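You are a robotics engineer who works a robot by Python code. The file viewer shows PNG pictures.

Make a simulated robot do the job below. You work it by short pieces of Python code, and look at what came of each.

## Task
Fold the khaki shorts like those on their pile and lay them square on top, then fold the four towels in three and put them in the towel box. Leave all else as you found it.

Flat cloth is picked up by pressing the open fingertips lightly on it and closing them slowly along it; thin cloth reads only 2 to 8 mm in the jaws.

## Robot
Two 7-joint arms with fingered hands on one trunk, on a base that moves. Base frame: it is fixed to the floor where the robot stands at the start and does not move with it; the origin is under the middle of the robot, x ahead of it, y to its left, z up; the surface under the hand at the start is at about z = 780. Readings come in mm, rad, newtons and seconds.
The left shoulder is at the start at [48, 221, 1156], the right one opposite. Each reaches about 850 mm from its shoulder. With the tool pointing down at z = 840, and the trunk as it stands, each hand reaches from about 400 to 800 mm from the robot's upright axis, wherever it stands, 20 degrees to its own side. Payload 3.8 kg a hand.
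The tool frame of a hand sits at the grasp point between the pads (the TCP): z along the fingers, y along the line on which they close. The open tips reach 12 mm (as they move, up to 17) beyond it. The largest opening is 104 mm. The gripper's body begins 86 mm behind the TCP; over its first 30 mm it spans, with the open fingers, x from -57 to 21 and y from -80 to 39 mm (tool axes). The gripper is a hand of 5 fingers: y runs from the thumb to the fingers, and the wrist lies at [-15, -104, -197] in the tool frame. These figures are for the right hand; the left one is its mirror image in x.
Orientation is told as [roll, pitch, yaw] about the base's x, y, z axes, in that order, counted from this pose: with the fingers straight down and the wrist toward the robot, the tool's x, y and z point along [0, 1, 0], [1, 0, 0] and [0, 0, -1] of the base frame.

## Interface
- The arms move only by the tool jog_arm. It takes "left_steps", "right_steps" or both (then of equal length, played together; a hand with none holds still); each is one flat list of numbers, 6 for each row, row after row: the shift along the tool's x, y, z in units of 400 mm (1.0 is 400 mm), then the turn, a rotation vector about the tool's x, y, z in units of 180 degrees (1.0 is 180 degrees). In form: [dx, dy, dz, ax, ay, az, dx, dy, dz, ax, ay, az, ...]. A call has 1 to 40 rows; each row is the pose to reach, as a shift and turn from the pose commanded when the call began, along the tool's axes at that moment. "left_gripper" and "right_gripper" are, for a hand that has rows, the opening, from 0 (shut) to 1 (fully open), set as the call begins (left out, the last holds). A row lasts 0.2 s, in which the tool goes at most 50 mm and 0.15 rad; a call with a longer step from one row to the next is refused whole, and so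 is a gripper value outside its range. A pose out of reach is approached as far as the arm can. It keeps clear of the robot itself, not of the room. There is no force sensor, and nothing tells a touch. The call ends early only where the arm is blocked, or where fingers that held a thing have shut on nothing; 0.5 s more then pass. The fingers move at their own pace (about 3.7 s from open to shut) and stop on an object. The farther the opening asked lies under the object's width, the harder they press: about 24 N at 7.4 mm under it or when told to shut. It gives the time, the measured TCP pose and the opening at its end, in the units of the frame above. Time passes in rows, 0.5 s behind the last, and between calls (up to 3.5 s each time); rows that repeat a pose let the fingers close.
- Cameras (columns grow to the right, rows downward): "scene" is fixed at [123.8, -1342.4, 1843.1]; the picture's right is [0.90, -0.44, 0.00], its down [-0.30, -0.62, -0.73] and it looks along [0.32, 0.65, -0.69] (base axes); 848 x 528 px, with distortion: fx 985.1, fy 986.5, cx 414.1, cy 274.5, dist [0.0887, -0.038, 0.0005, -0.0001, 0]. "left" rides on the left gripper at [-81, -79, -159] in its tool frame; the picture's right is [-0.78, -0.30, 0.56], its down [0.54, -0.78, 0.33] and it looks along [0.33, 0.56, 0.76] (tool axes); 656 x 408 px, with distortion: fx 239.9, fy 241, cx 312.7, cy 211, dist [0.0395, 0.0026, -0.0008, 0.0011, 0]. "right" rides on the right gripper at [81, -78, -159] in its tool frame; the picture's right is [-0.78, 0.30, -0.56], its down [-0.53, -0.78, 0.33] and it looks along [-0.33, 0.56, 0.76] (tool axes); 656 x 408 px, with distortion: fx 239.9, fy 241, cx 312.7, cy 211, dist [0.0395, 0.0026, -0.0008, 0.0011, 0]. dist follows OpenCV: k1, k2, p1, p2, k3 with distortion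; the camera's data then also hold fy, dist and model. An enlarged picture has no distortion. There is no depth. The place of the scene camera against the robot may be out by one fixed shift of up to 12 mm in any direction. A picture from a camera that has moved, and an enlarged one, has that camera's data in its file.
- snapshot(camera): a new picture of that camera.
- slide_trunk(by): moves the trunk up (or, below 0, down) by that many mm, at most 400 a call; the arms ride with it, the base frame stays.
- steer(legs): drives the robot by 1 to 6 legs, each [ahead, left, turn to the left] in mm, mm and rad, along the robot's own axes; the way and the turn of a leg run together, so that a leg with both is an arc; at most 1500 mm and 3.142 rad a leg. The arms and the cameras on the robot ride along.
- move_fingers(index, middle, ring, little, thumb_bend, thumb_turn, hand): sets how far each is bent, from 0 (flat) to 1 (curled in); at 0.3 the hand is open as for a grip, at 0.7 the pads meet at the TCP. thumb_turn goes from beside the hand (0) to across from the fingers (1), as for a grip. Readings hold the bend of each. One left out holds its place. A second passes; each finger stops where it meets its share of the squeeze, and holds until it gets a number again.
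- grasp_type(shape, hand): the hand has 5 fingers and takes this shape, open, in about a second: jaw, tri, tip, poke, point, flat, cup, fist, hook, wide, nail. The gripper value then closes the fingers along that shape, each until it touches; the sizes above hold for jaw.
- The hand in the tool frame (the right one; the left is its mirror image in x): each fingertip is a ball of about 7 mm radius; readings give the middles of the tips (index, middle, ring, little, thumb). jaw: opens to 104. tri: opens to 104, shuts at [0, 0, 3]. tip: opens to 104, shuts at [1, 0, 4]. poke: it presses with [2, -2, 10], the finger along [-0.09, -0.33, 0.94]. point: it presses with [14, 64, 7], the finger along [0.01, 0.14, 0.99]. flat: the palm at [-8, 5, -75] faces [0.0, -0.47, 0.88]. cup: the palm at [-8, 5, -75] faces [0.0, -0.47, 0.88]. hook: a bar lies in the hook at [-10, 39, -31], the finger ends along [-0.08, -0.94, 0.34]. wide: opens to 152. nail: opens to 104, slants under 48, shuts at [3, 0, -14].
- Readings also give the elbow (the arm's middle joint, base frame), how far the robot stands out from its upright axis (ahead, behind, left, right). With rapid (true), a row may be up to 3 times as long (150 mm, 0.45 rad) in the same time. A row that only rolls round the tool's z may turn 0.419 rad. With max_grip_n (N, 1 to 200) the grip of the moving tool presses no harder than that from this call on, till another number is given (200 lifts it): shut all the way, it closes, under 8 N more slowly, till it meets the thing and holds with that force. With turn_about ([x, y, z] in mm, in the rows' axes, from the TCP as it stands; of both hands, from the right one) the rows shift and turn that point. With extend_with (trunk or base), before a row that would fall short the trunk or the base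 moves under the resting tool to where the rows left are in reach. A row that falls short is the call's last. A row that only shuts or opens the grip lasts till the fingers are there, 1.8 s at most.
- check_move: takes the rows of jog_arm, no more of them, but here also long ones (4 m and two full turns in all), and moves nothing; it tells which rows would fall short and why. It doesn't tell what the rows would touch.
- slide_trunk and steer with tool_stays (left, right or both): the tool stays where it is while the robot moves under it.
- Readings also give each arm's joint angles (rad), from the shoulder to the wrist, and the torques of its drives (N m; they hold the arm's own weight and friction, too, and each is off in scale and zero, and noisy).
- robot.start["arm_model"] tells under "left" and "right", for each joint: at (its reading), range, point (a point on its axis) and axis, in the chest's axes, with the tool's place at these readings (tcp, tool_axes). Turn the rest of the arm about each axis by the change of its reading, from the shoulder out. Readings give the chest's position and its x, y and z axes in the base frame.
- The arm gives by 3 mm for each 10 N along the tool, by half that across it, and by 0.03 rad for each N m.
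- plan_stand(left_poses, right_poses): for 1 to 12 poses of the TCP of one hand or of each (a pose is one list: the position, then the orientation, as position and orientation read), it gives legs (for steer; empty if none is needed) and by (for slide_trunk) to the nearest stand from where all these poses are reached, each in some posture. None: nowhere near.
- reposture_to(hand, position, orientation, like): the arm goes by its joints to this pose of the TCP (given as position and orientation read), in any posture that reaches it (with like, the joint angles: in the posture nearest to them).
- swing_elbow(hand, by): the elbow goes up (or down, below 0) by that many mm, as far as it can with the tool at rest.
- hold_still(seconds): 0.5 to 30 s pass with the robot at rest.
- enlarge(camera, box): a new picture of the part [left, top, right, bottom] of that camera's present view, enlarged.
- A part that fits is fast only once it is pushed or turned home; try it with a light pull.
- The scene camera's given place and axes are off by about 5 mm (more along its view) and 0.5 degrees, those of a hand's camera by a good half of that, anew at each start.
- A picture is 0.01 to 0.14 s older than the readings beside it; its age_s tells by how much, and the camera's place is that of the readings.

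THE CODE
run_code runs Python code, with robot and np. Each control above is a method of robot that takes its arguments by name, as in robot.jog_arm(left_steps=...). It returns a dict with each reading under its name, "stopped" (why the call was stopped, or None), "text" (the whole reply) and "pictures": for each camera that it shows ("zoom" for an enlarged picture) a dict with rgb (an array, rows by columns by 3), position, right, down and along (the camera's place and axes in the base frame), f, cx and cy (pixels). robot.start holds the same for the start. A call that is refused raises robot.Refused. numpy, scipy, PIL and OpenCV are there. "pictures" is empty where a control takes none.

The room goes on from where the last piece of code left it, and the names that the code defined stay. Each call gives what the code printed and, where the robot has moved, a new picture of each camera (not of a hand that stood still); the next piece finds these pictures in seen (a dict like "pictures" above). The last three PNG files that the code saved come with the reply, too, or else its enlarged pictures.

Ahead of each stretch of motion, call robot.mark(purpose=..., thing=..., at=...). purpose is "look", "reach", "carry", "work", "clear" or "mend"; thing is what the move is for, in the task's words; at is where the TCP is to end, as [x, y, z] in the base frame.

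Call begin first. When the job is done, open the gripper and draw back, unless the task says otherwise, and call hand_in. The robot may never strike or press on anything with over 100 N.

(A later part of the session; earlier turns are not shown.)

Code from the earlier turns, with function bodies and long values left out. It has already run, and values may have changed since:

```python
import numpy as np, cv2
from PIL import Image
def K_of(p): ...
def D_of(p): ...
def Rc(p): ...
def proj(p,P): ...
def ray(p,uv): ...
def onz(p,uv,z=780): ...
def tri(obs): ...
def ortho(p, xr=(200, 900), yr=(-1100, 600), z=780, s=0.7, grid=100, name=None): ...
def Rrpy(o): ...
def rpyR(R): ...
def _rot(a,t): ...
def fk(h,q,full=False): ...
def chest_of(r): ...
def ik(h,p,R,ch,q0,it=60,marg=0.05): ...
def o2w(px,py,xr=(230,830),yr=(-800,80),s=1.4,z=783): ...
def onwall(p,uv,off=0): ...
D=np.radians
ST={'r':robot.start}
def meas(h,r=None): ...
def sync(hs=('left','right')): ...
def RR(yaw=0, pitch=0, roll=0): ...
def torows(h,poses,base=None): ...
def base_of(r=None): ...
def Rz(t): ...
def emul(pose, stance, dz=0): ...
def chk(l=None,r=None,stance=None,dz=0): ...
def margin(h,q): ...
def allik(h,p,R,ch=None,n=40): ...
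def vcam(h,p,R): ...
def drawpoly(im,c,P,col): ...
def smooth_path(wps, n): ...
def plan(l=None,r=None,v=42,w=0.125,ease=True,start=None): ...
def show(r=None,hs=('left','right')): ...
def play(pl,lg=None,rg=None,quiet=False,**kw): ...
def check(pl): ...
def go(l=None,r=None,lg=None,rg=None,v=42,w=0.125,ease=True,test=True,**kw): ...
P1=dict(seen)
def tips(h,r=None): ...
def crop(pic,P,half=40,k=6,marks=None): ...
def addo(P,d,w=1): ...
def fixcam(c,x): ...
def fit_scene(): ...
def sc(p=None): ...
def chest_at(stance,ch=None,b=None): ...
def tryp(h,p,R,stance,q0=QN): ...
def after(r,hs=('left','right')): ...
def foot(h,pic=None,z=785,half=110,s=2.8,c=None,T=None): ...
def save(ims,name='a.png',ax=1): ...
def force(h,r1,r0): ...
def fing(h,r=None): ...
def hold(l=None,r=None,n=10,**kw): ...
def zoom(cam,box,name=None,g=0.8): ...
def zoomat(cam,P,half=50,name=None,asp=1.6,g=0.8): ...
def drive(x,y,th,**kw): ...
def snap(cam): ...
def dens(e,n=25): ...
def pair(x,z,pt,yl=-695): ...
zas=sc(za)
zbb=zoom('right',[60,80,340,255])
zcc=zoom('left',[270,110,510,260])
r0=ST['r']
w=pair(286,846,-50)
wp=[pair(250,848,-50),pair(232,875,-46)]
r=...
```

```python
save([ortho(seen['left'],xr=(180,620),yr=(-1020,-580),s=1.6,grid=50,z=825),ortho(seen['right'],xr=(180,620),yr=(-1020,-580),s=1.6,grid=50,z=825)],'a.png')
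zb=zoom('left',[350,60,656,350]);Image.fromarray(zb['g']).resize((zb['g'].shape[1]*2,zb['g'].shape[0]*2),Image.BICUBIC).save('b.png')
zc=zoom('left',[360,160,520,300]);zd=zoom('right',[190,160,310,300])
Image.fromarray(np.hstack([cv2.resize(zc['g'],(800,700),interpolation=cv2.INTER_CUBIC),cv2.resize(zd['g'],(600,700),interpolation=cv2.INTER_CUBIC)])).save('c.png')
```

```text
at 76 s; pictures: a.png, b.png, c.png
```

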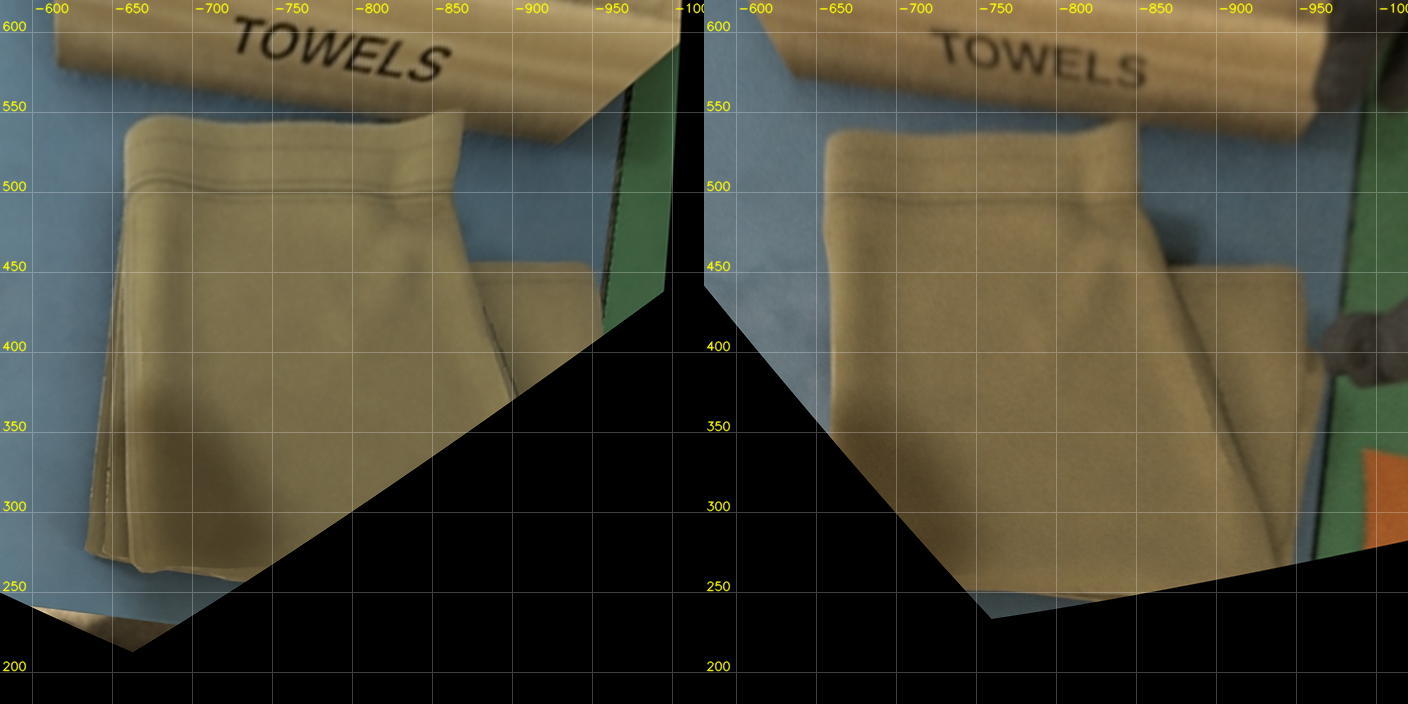

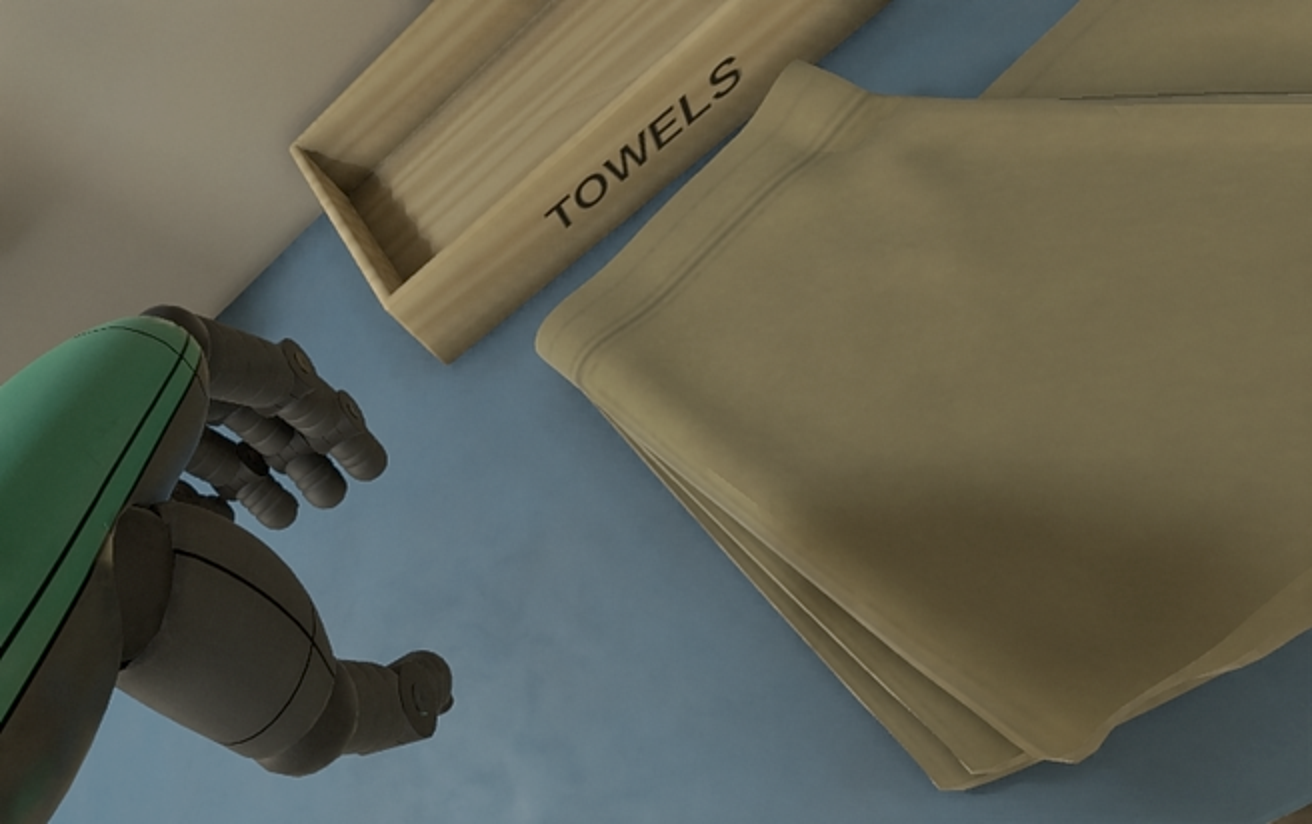

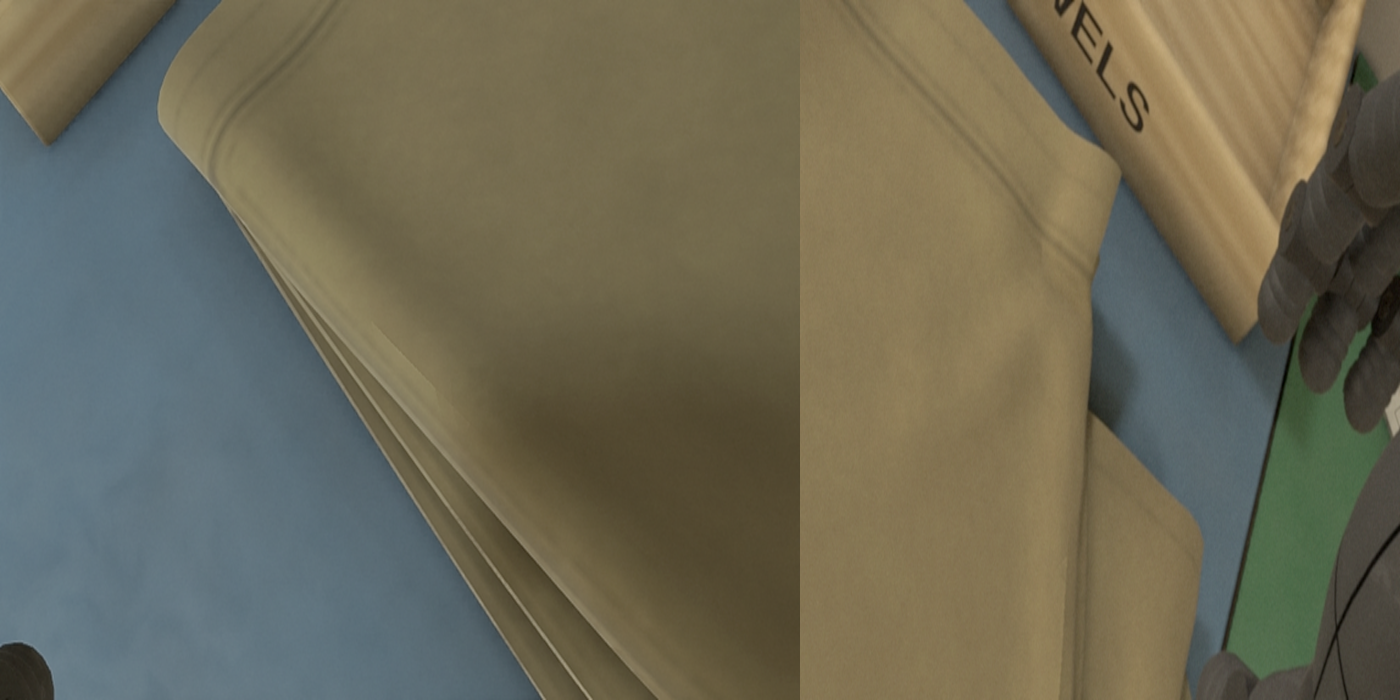

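```python
def big(z,k=1.5): return cv2.resize(z['g'],None,fx=k,fy=k,interpolation=cv2.INTER_CUBIC)
zg=zoom('scene',[300,82,445,172]);Image.fromarray(big(zg)).save('a.png')
zw=zoom('scene',[205,48,345,135]);Image.fromarray(big(zw)).save('b.png')
zo=zoom('scene',[340,25,480,112]);Image.fromarray(big(zo)).save('c.png')
```

```text
at 76 s; pictures: a.png, b.png, c.png
```

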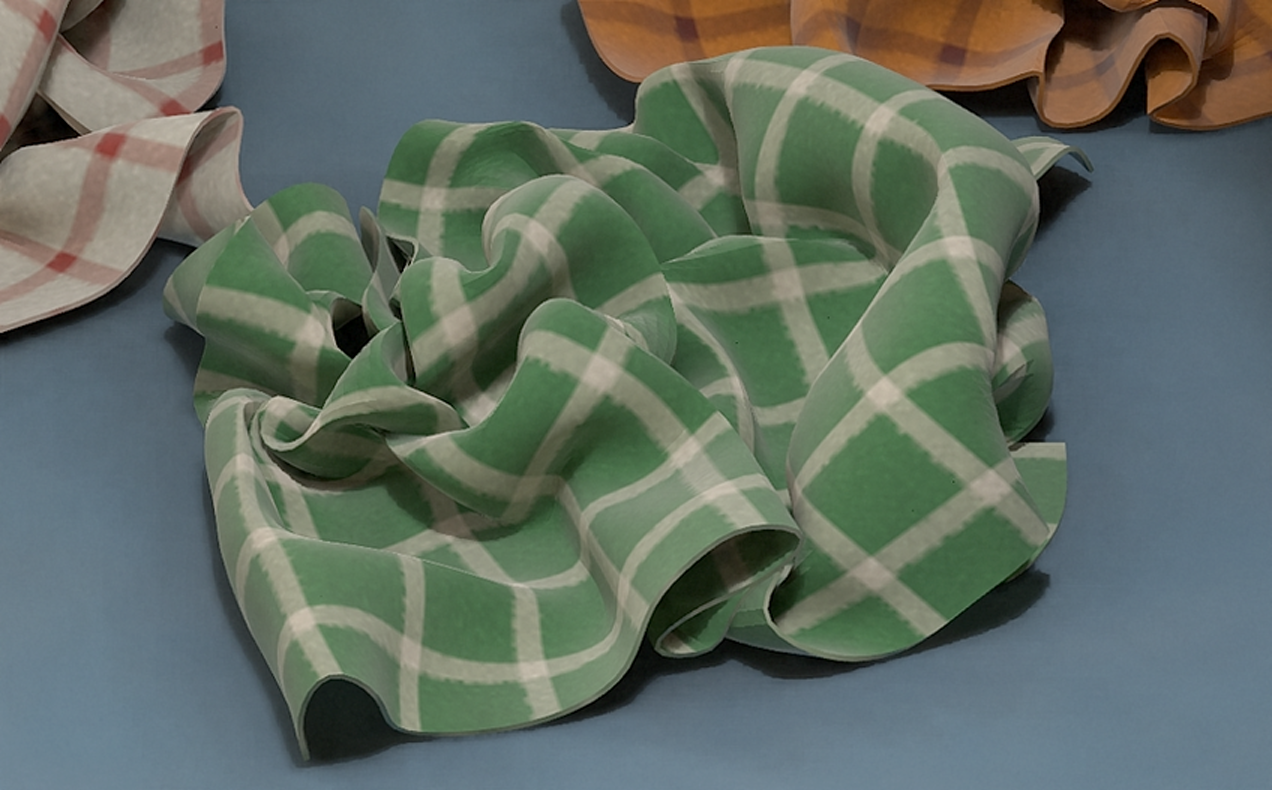

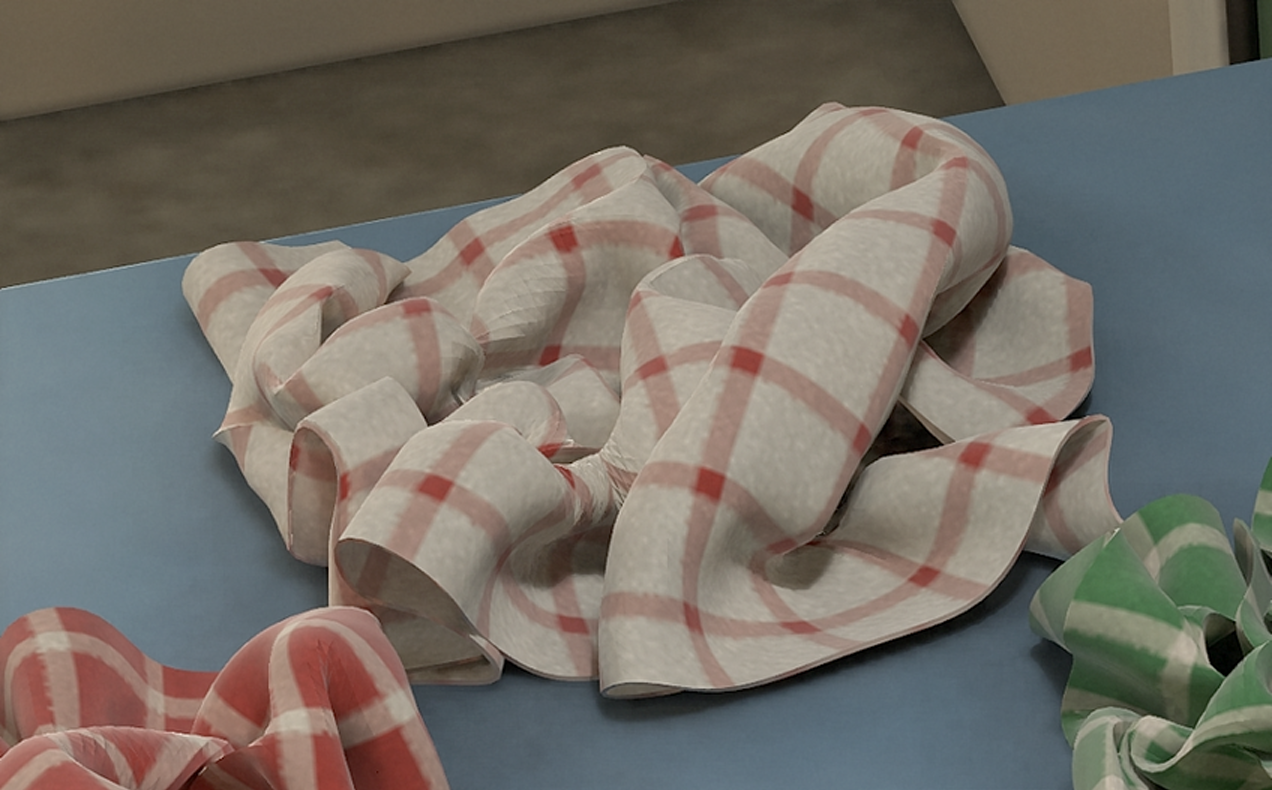

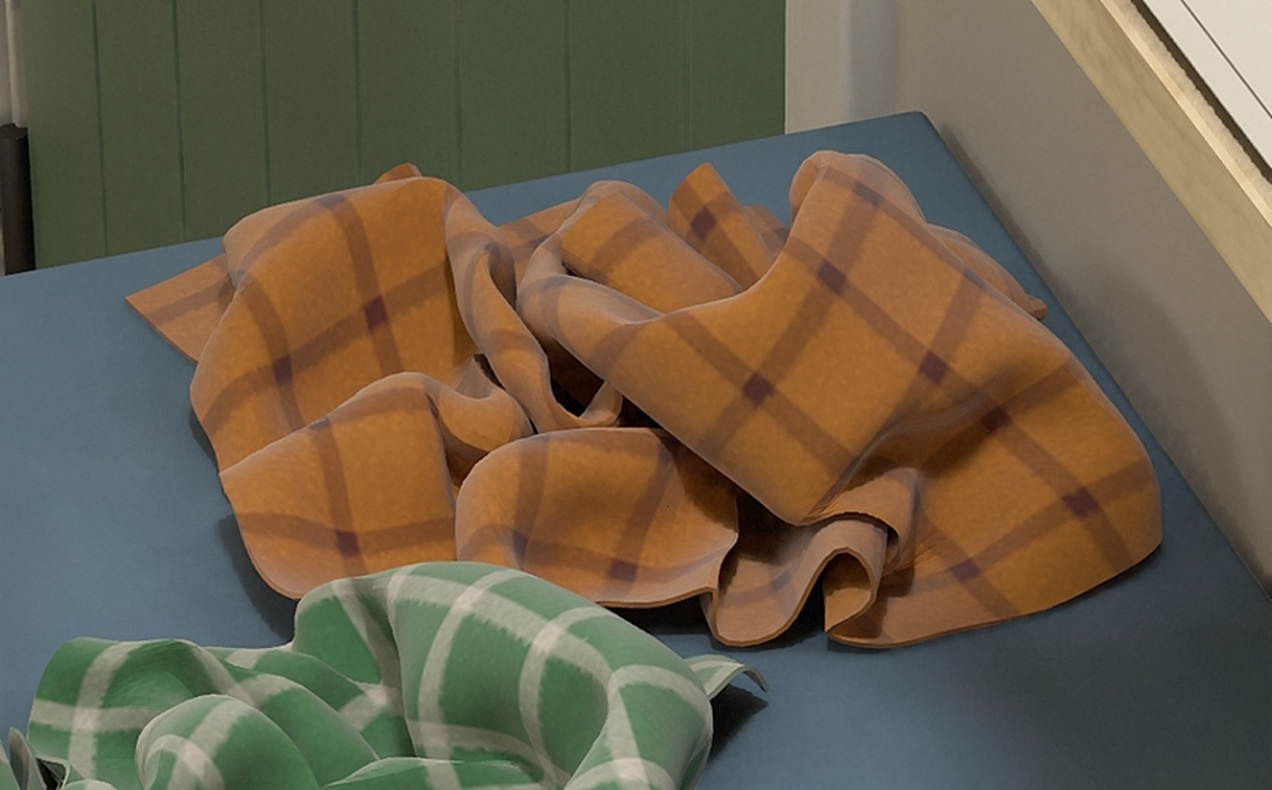

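```python
cl=vcam('left',[288.1,-695.9,838.3],Rrpy(D([-6.3,-50.2,-8.8])));cr=vcam('right',[274.2,-892.4,836.8],Rrpy(D([6,-50.6,0.1])))
a=np.array([978,288.]);b=np.array([878,-594.]);u=(a-b)/np.linalg.norm(a-b);n=np.array([u[1],-u[0]])
X=onwall(cl,[170,42]);print('upper shelf back left',X.round(),onwall(cr,[497,100]).round())
print('front',onz(cl,[[105,0]],X[2]).round(),onz(cr,[[615,50],[548,0]],X[2]).round())
zr=zoom('scene',[140,108,285,198]);Image.fromarray(big(zr)).save('a.png')
ortho(sc(P1['scene']),name='b.png',xr=(280,1000),yr=(-100,420),s=1.5,grid=50,z=783)
```

```text
upper shelf back left [ 882. -557. 1478.] [  796. -1319.  1409.]
front [[ 698. -526. 1478.]] [[  590. -1339.  1478.]
 [  617. -1156.  1478.]]
at 76 s; pictures: a.png, b.png
```

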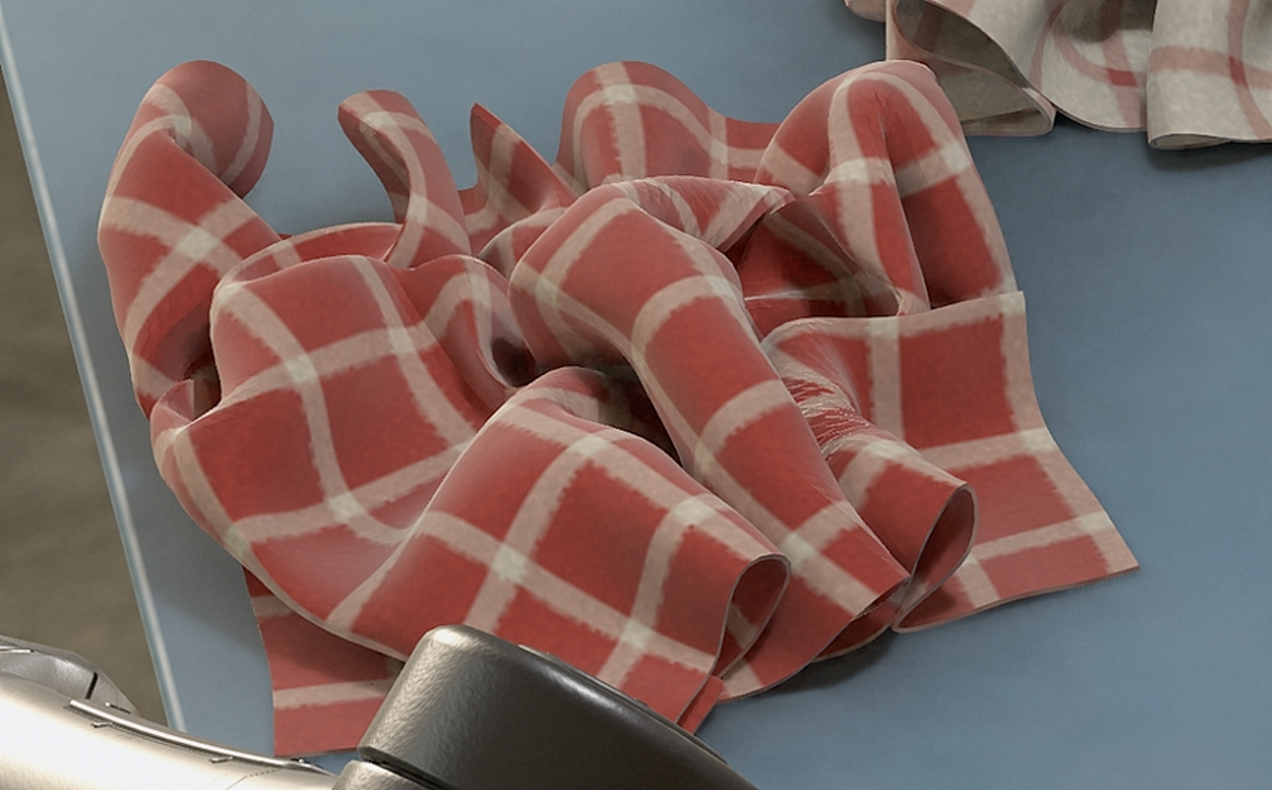

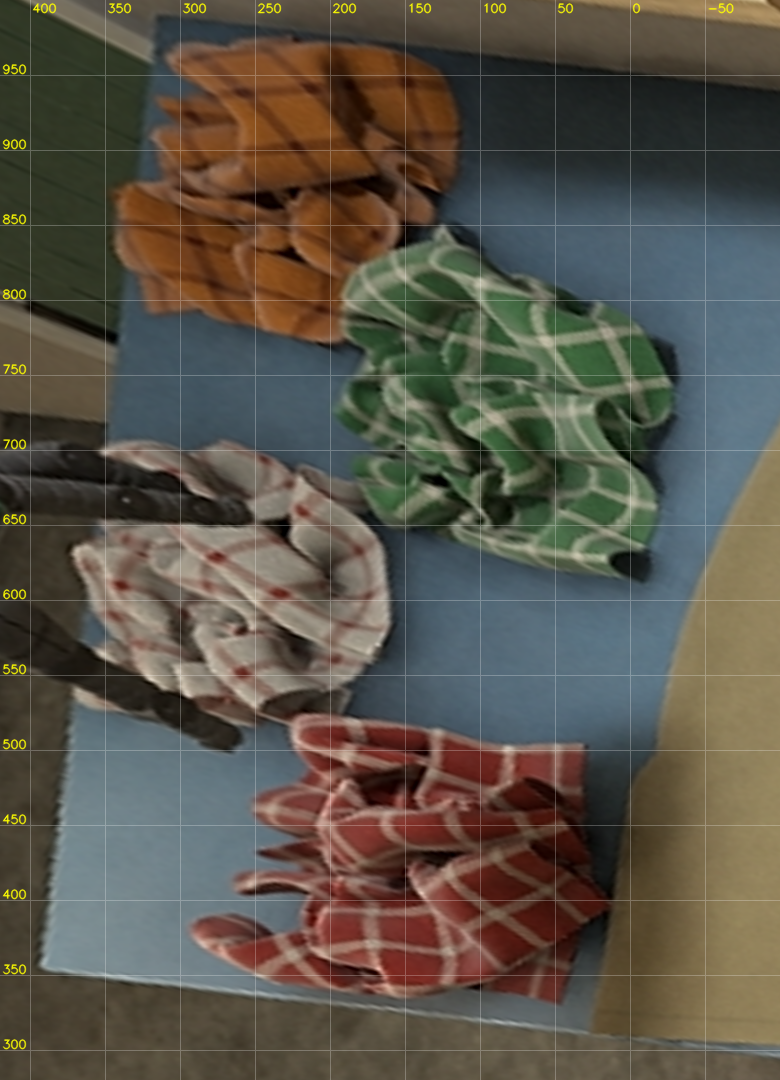

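```python
robot.mark(purpose='reach',thing='red towel, two corners',at=[395,15,795])
r=drive(-5,-300,D(35))
show()
```

```text
asked [  -5.    -300.       0.611] got [-8.3, -299.9, 0.618] None t 79.2
left [404.5  65.8 999.1] [-0.2 -5.1 32.6] err [ 0.5  3.8 -0.9] w 50.7 q [ 1.2   0.51 -0.93  1.92  0.6  -1.66  0.94] elb [  30.  148. 1043.]
right [ 626.7 -151.1 1019.1] [-0.1 -5.4 47.5] err [ 0.9  3.7 -0.9] w 51.9 q [ 0.99  0.74 -0.44  1.75  0.85 -1.47  0.28] elb [ 422. -497. 1029.]
t 79.2 base [-8.3, -299.9, 0.618] chest [0.1, -294.5, 1160.1] stopped None
at 79 s; pictures: scene, right, left
```

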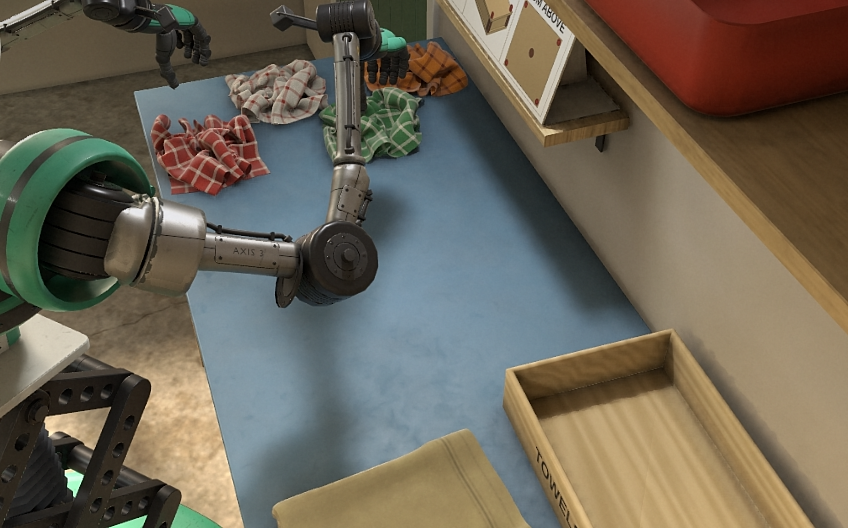

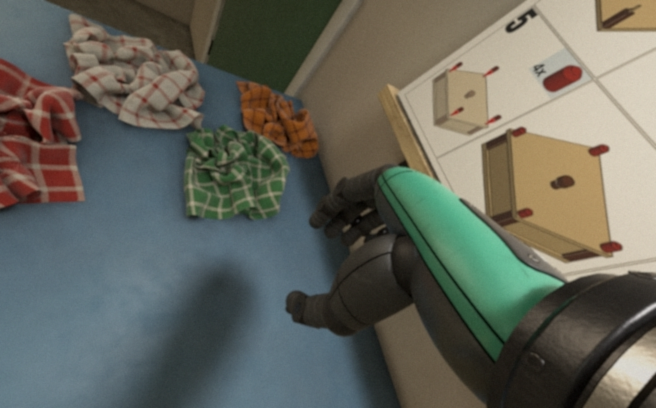

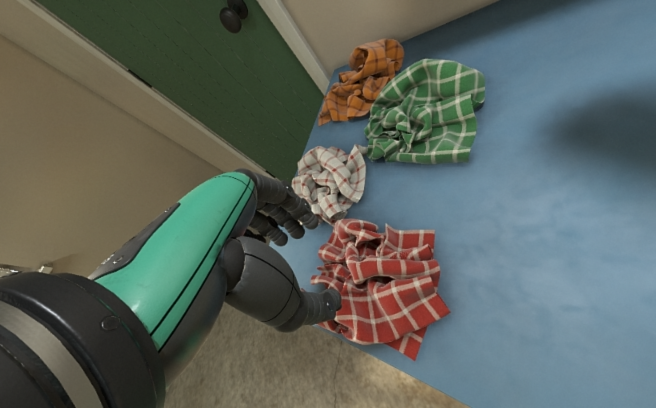

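```python
PT=dict(seen)
z1=zoom('left',[300,205,470,370]);Image.fromarray(big(z1,2)).save('a.png')
z2=zoom('scene',[160,135,285,205]);Image.fromarray(big(z2)).save('b.png')
z3=zoom('scene',[420,420,570,528],'c.png',g=0.7)
```

```text
at 79 s; pictures: a.png, b.png, c.png
```

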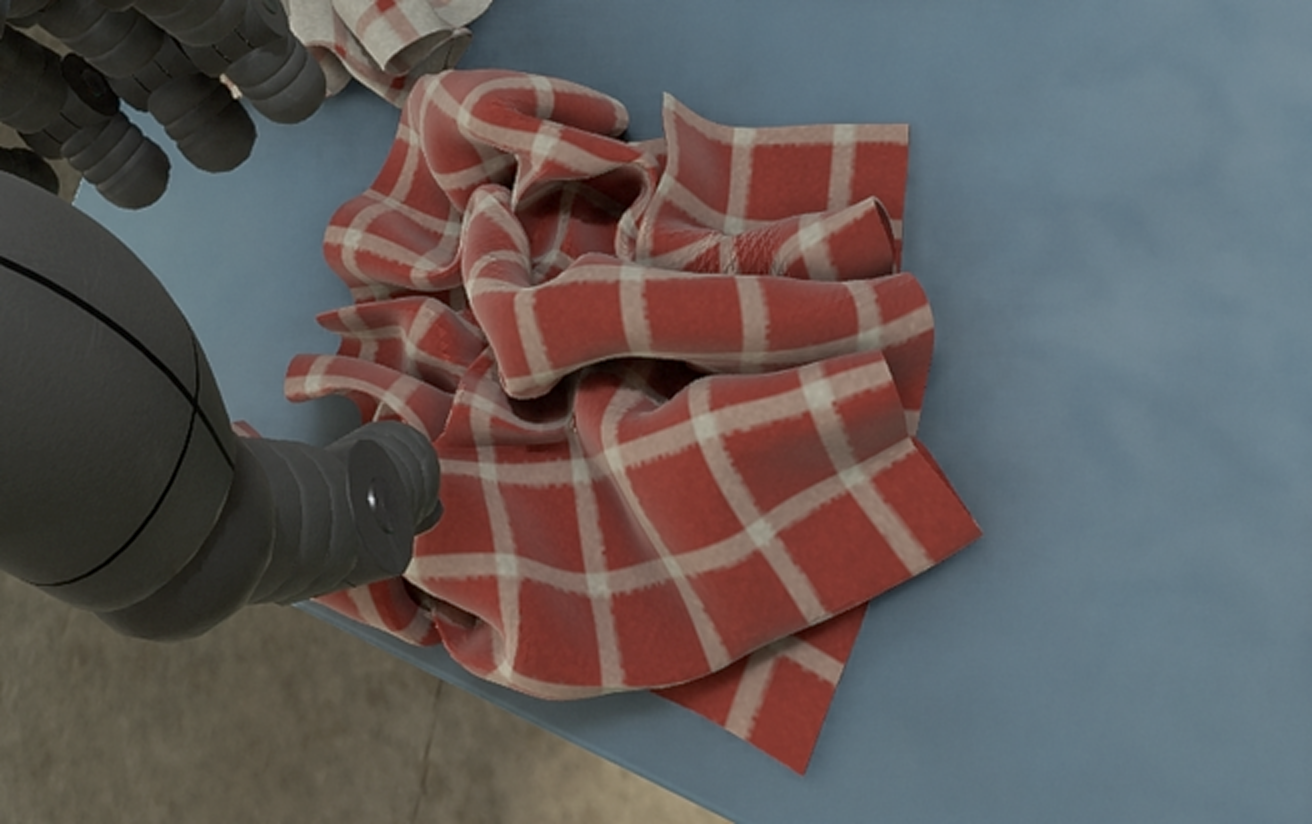

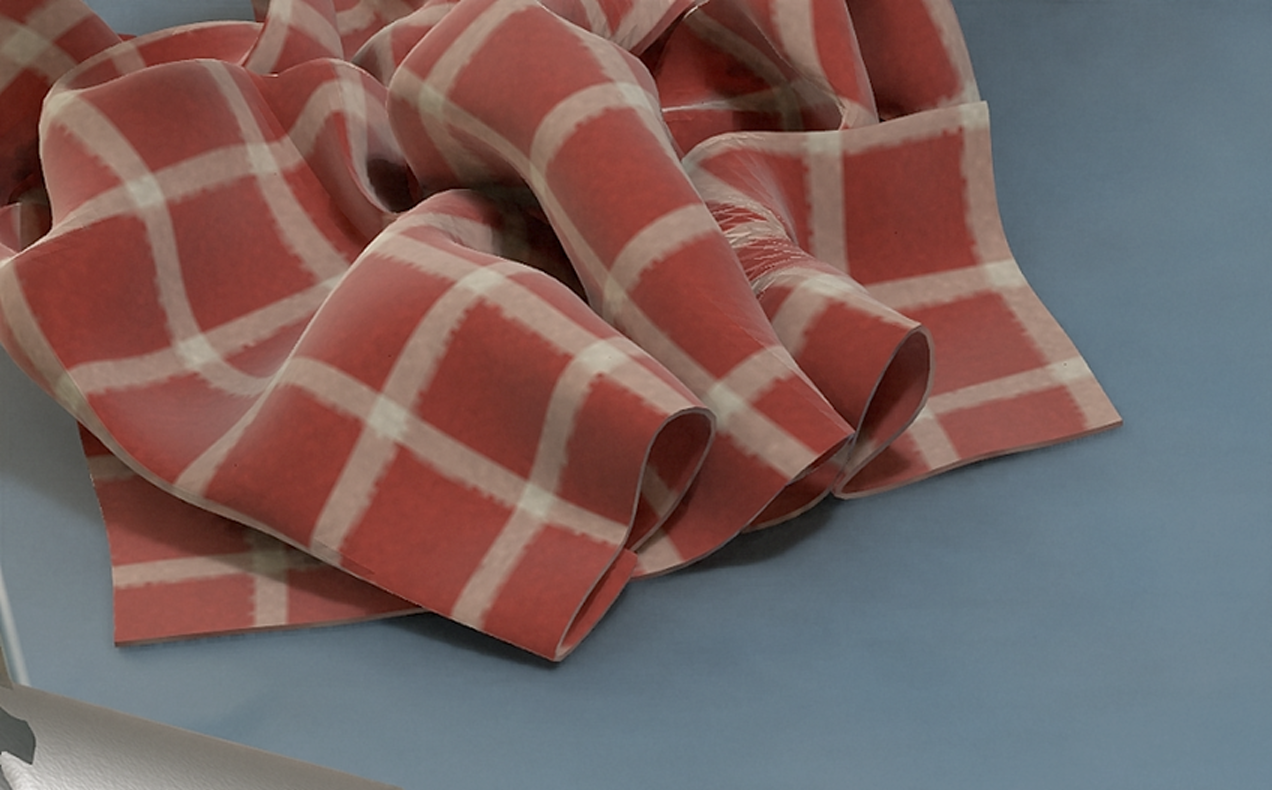

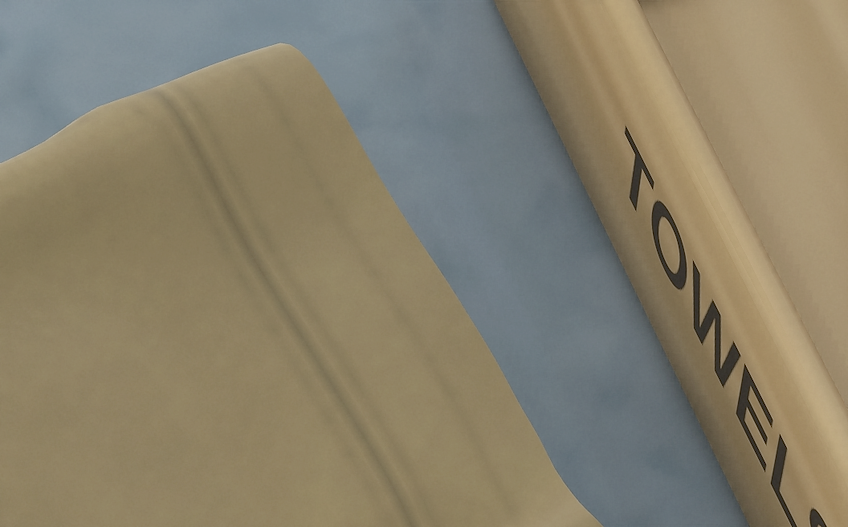

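```python
import os
print(sorted(os.listdir('.'))[-12:])
z1=zoom('left',[355,50,495,170]);Image.fromarray(big(z1,2)).save('a.png');zLg=z1
z2=zoom('left',[275,135,385,230]);Image.fromarray(big(z2,2)).save('b.png');zLw=z2
z3=zoom('right',[170,70,340,230]);Image.fromarray(big(z3,2)).save('c.png');zRg=z3
```

```text
['.new', '.shown', 'a.png', 'b.png', 'c.png', 'd.png', 'now.json', 'o_left.png', 'o_right.png', 'o_scene.png', 'pics', 'printed.txt']
at 79 s; pictures: a.png, b.png, c.png
```

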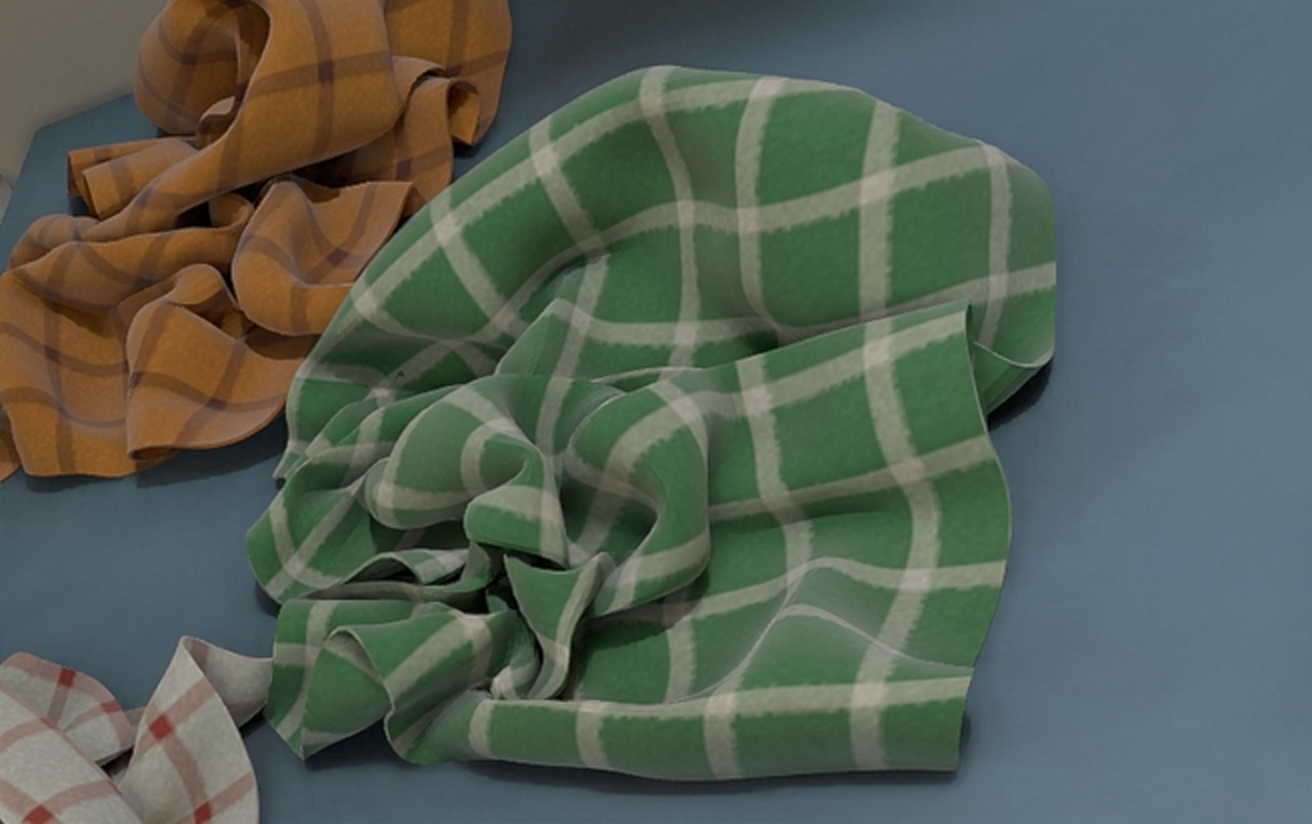

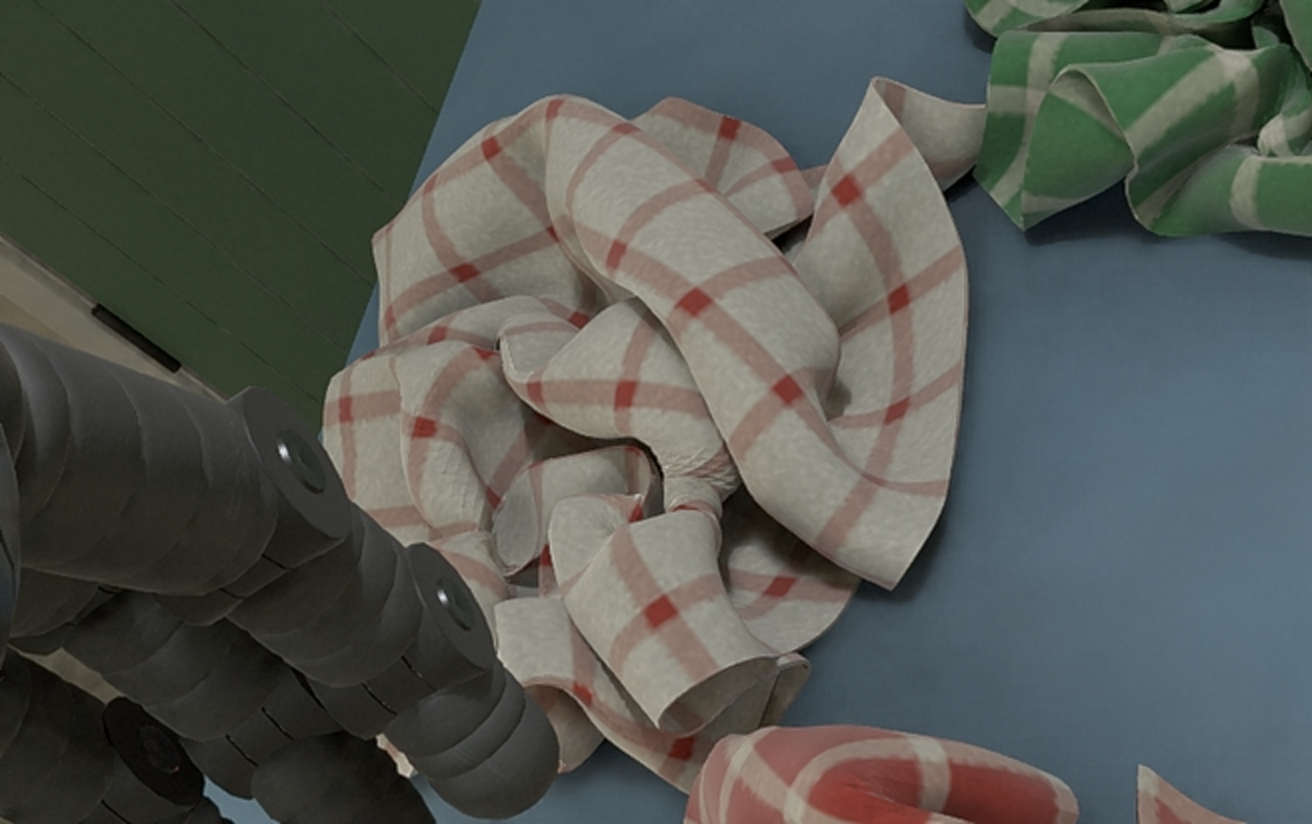

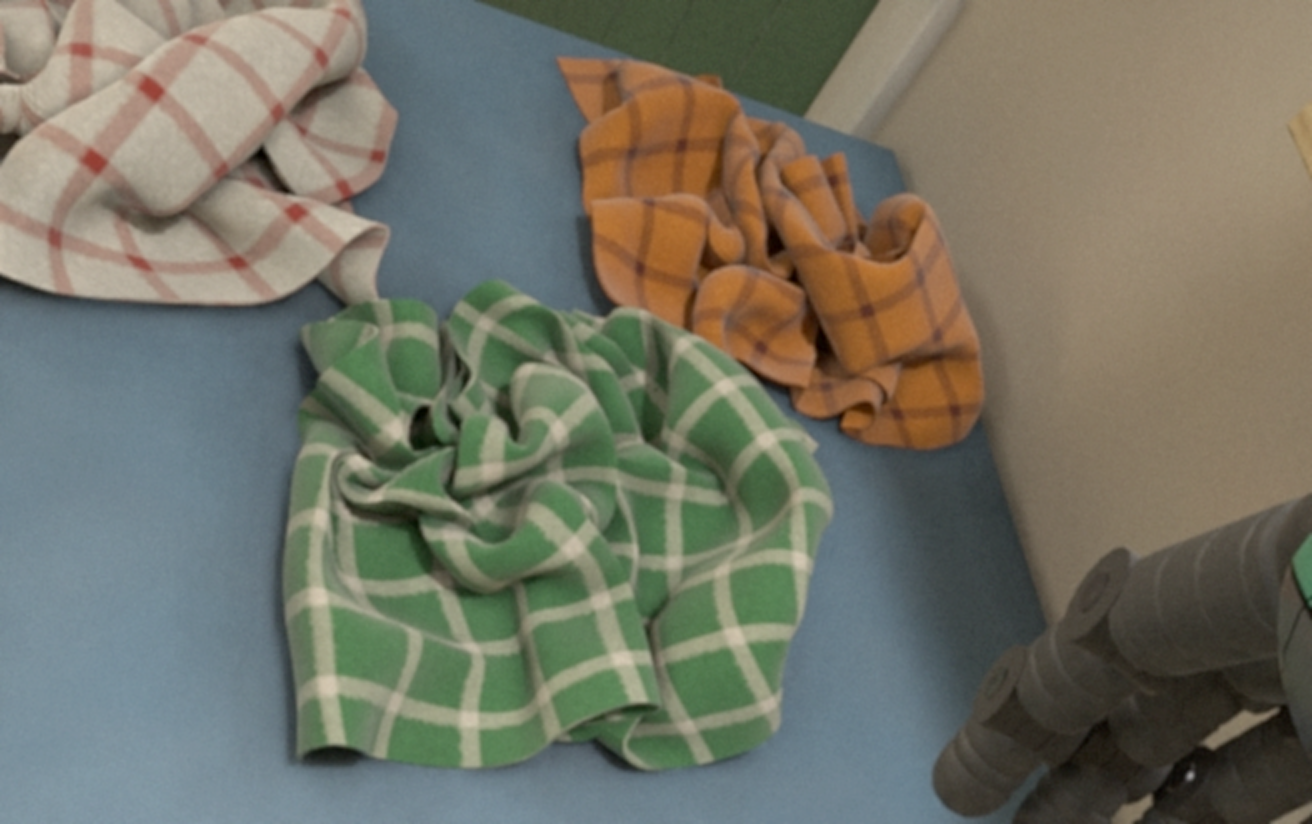

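```python
z2=zoom('scene',[140,105,225,165]);Image.fromarray(big(z2)).save('a.png');zSr=sc(z2)
ortho(PT['left'],name='b.png',xr=(280,1000),yr=(-100,420),s=1.5,grid=50,z=783)
```

```text
at 79 s; pictures: a.png, b.png
```

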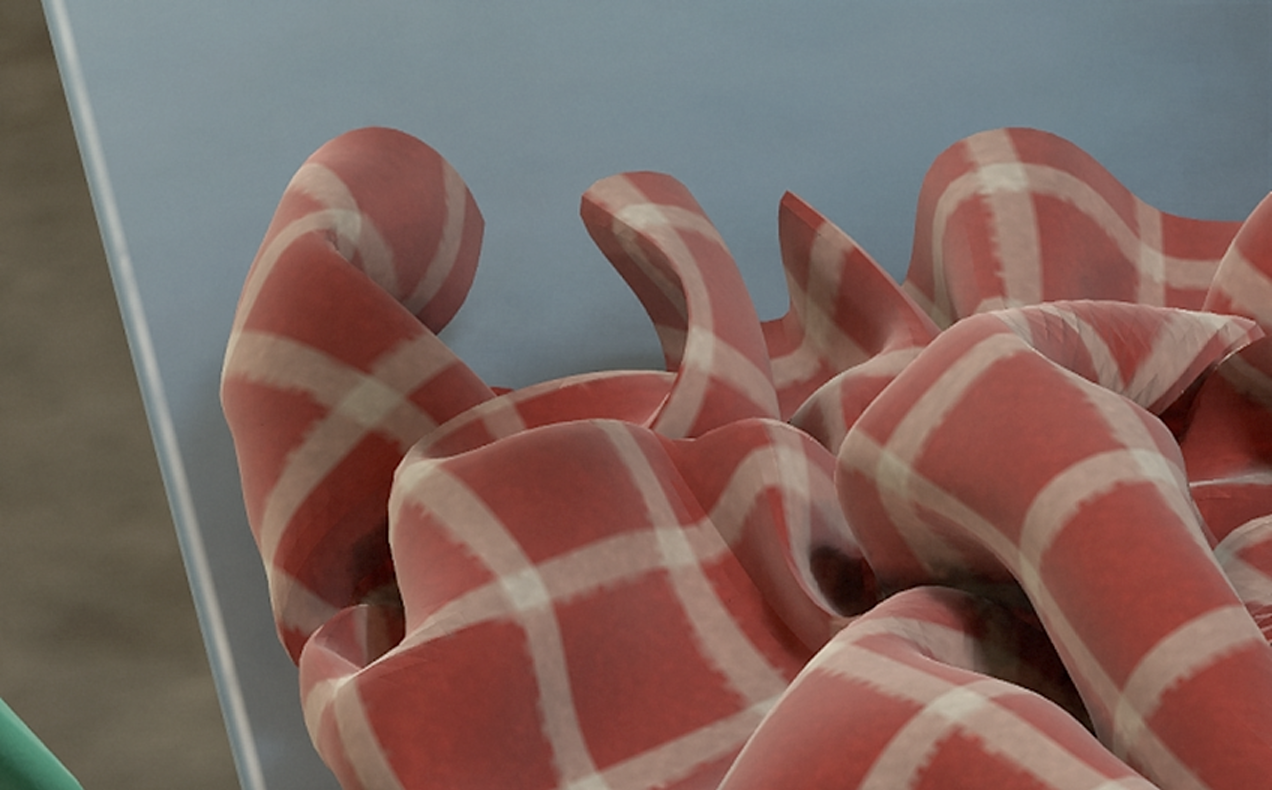

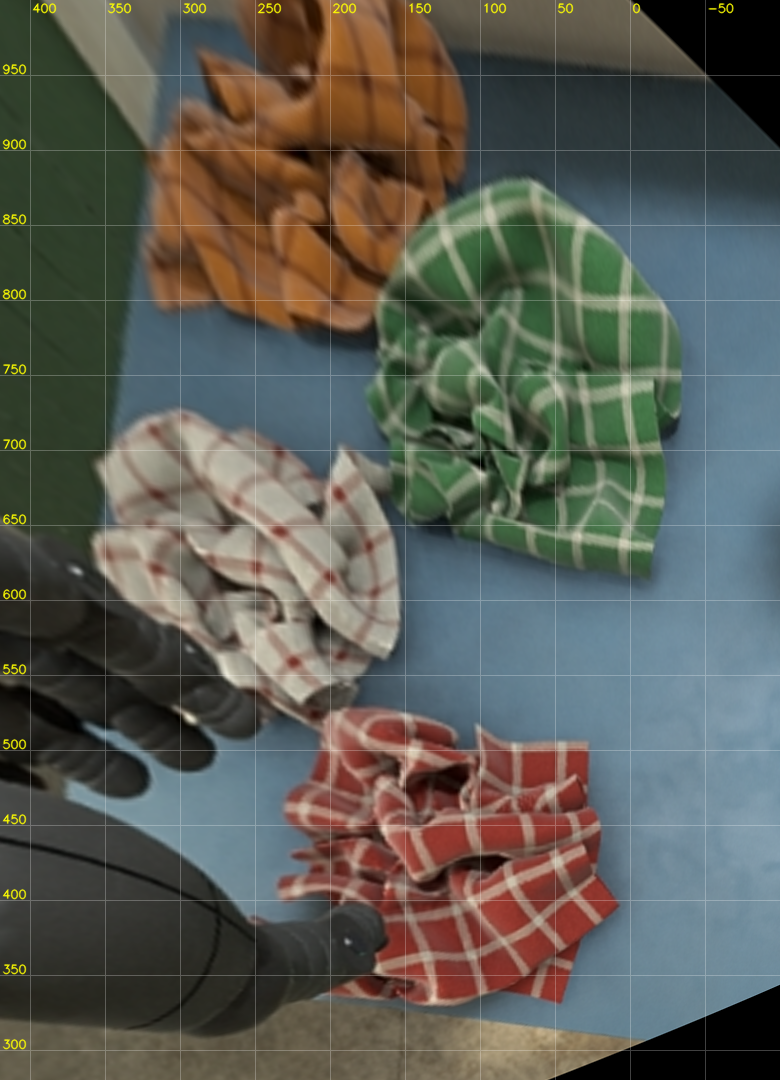

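```python
sync()
robot.mark(purpose='reach',thing='red towel, near corners',at=[340,52,793])
r=go(l=[([375,200,950],RR(0,-5,0)),([350,265,885],RR(-32,-5,0))],r=[([440,-30,930],RR(46,0,0)),([339,51,860],RR(45,0,0))],lg=0.42,rg=0.36,v=40)
```

```text
left [349.8 263.8 885.1] [ -0.1  -5.2 -32.1] err [-0.2 -1.2  0.1] w 44.5 q [ 1.11  0.68 -0.7   1.07  1.59 -1.35 -1.07] elb [ -23.  168. 1041.]
right [338.8  50.6 861. ] [-0.1  0.  45. ] err [-0.2 -0.4  1. ] w 38.2 q [ 0.89  0.13 -1.05  1.74  0.21 -1.61  0.94] elb [ 340. -339.  952.]
t 82.1 base [-8.2, -299.9, 0.618] chest [-0.1, -295.2, 1160.1] stopped None
at 82 s; pictures: scene, right, left
```

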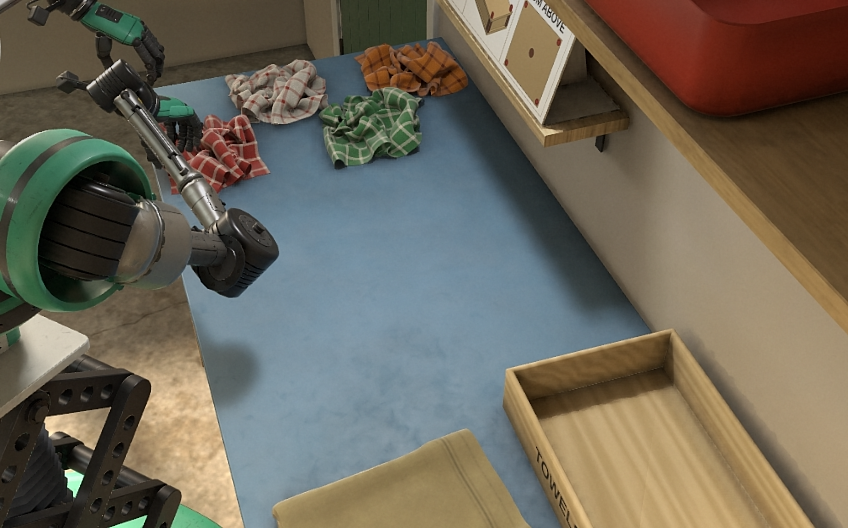

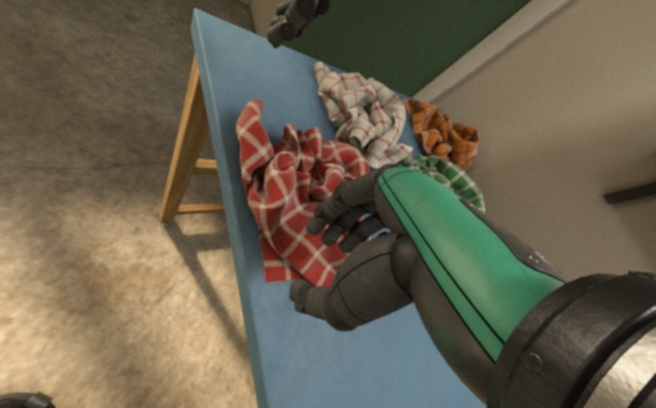

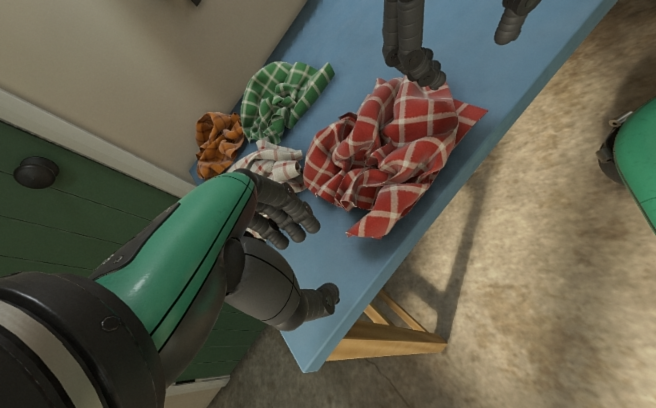

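```python
PU=dict(seen)
z1=zoom('left',[320,150,460,250]);Image.fromarray(big(z1,2)).save('a.png')
z2=zoom('right',[215,85,335,205]);Image.fromarray(big(z2,2)).save('b.png')
z3=zoom('left',[400,70,510,170]);Image.fromarray(big(z3,2)).save('c.png')
```

```text
at 82 s; pictures: a.png, b.png, c.png
```

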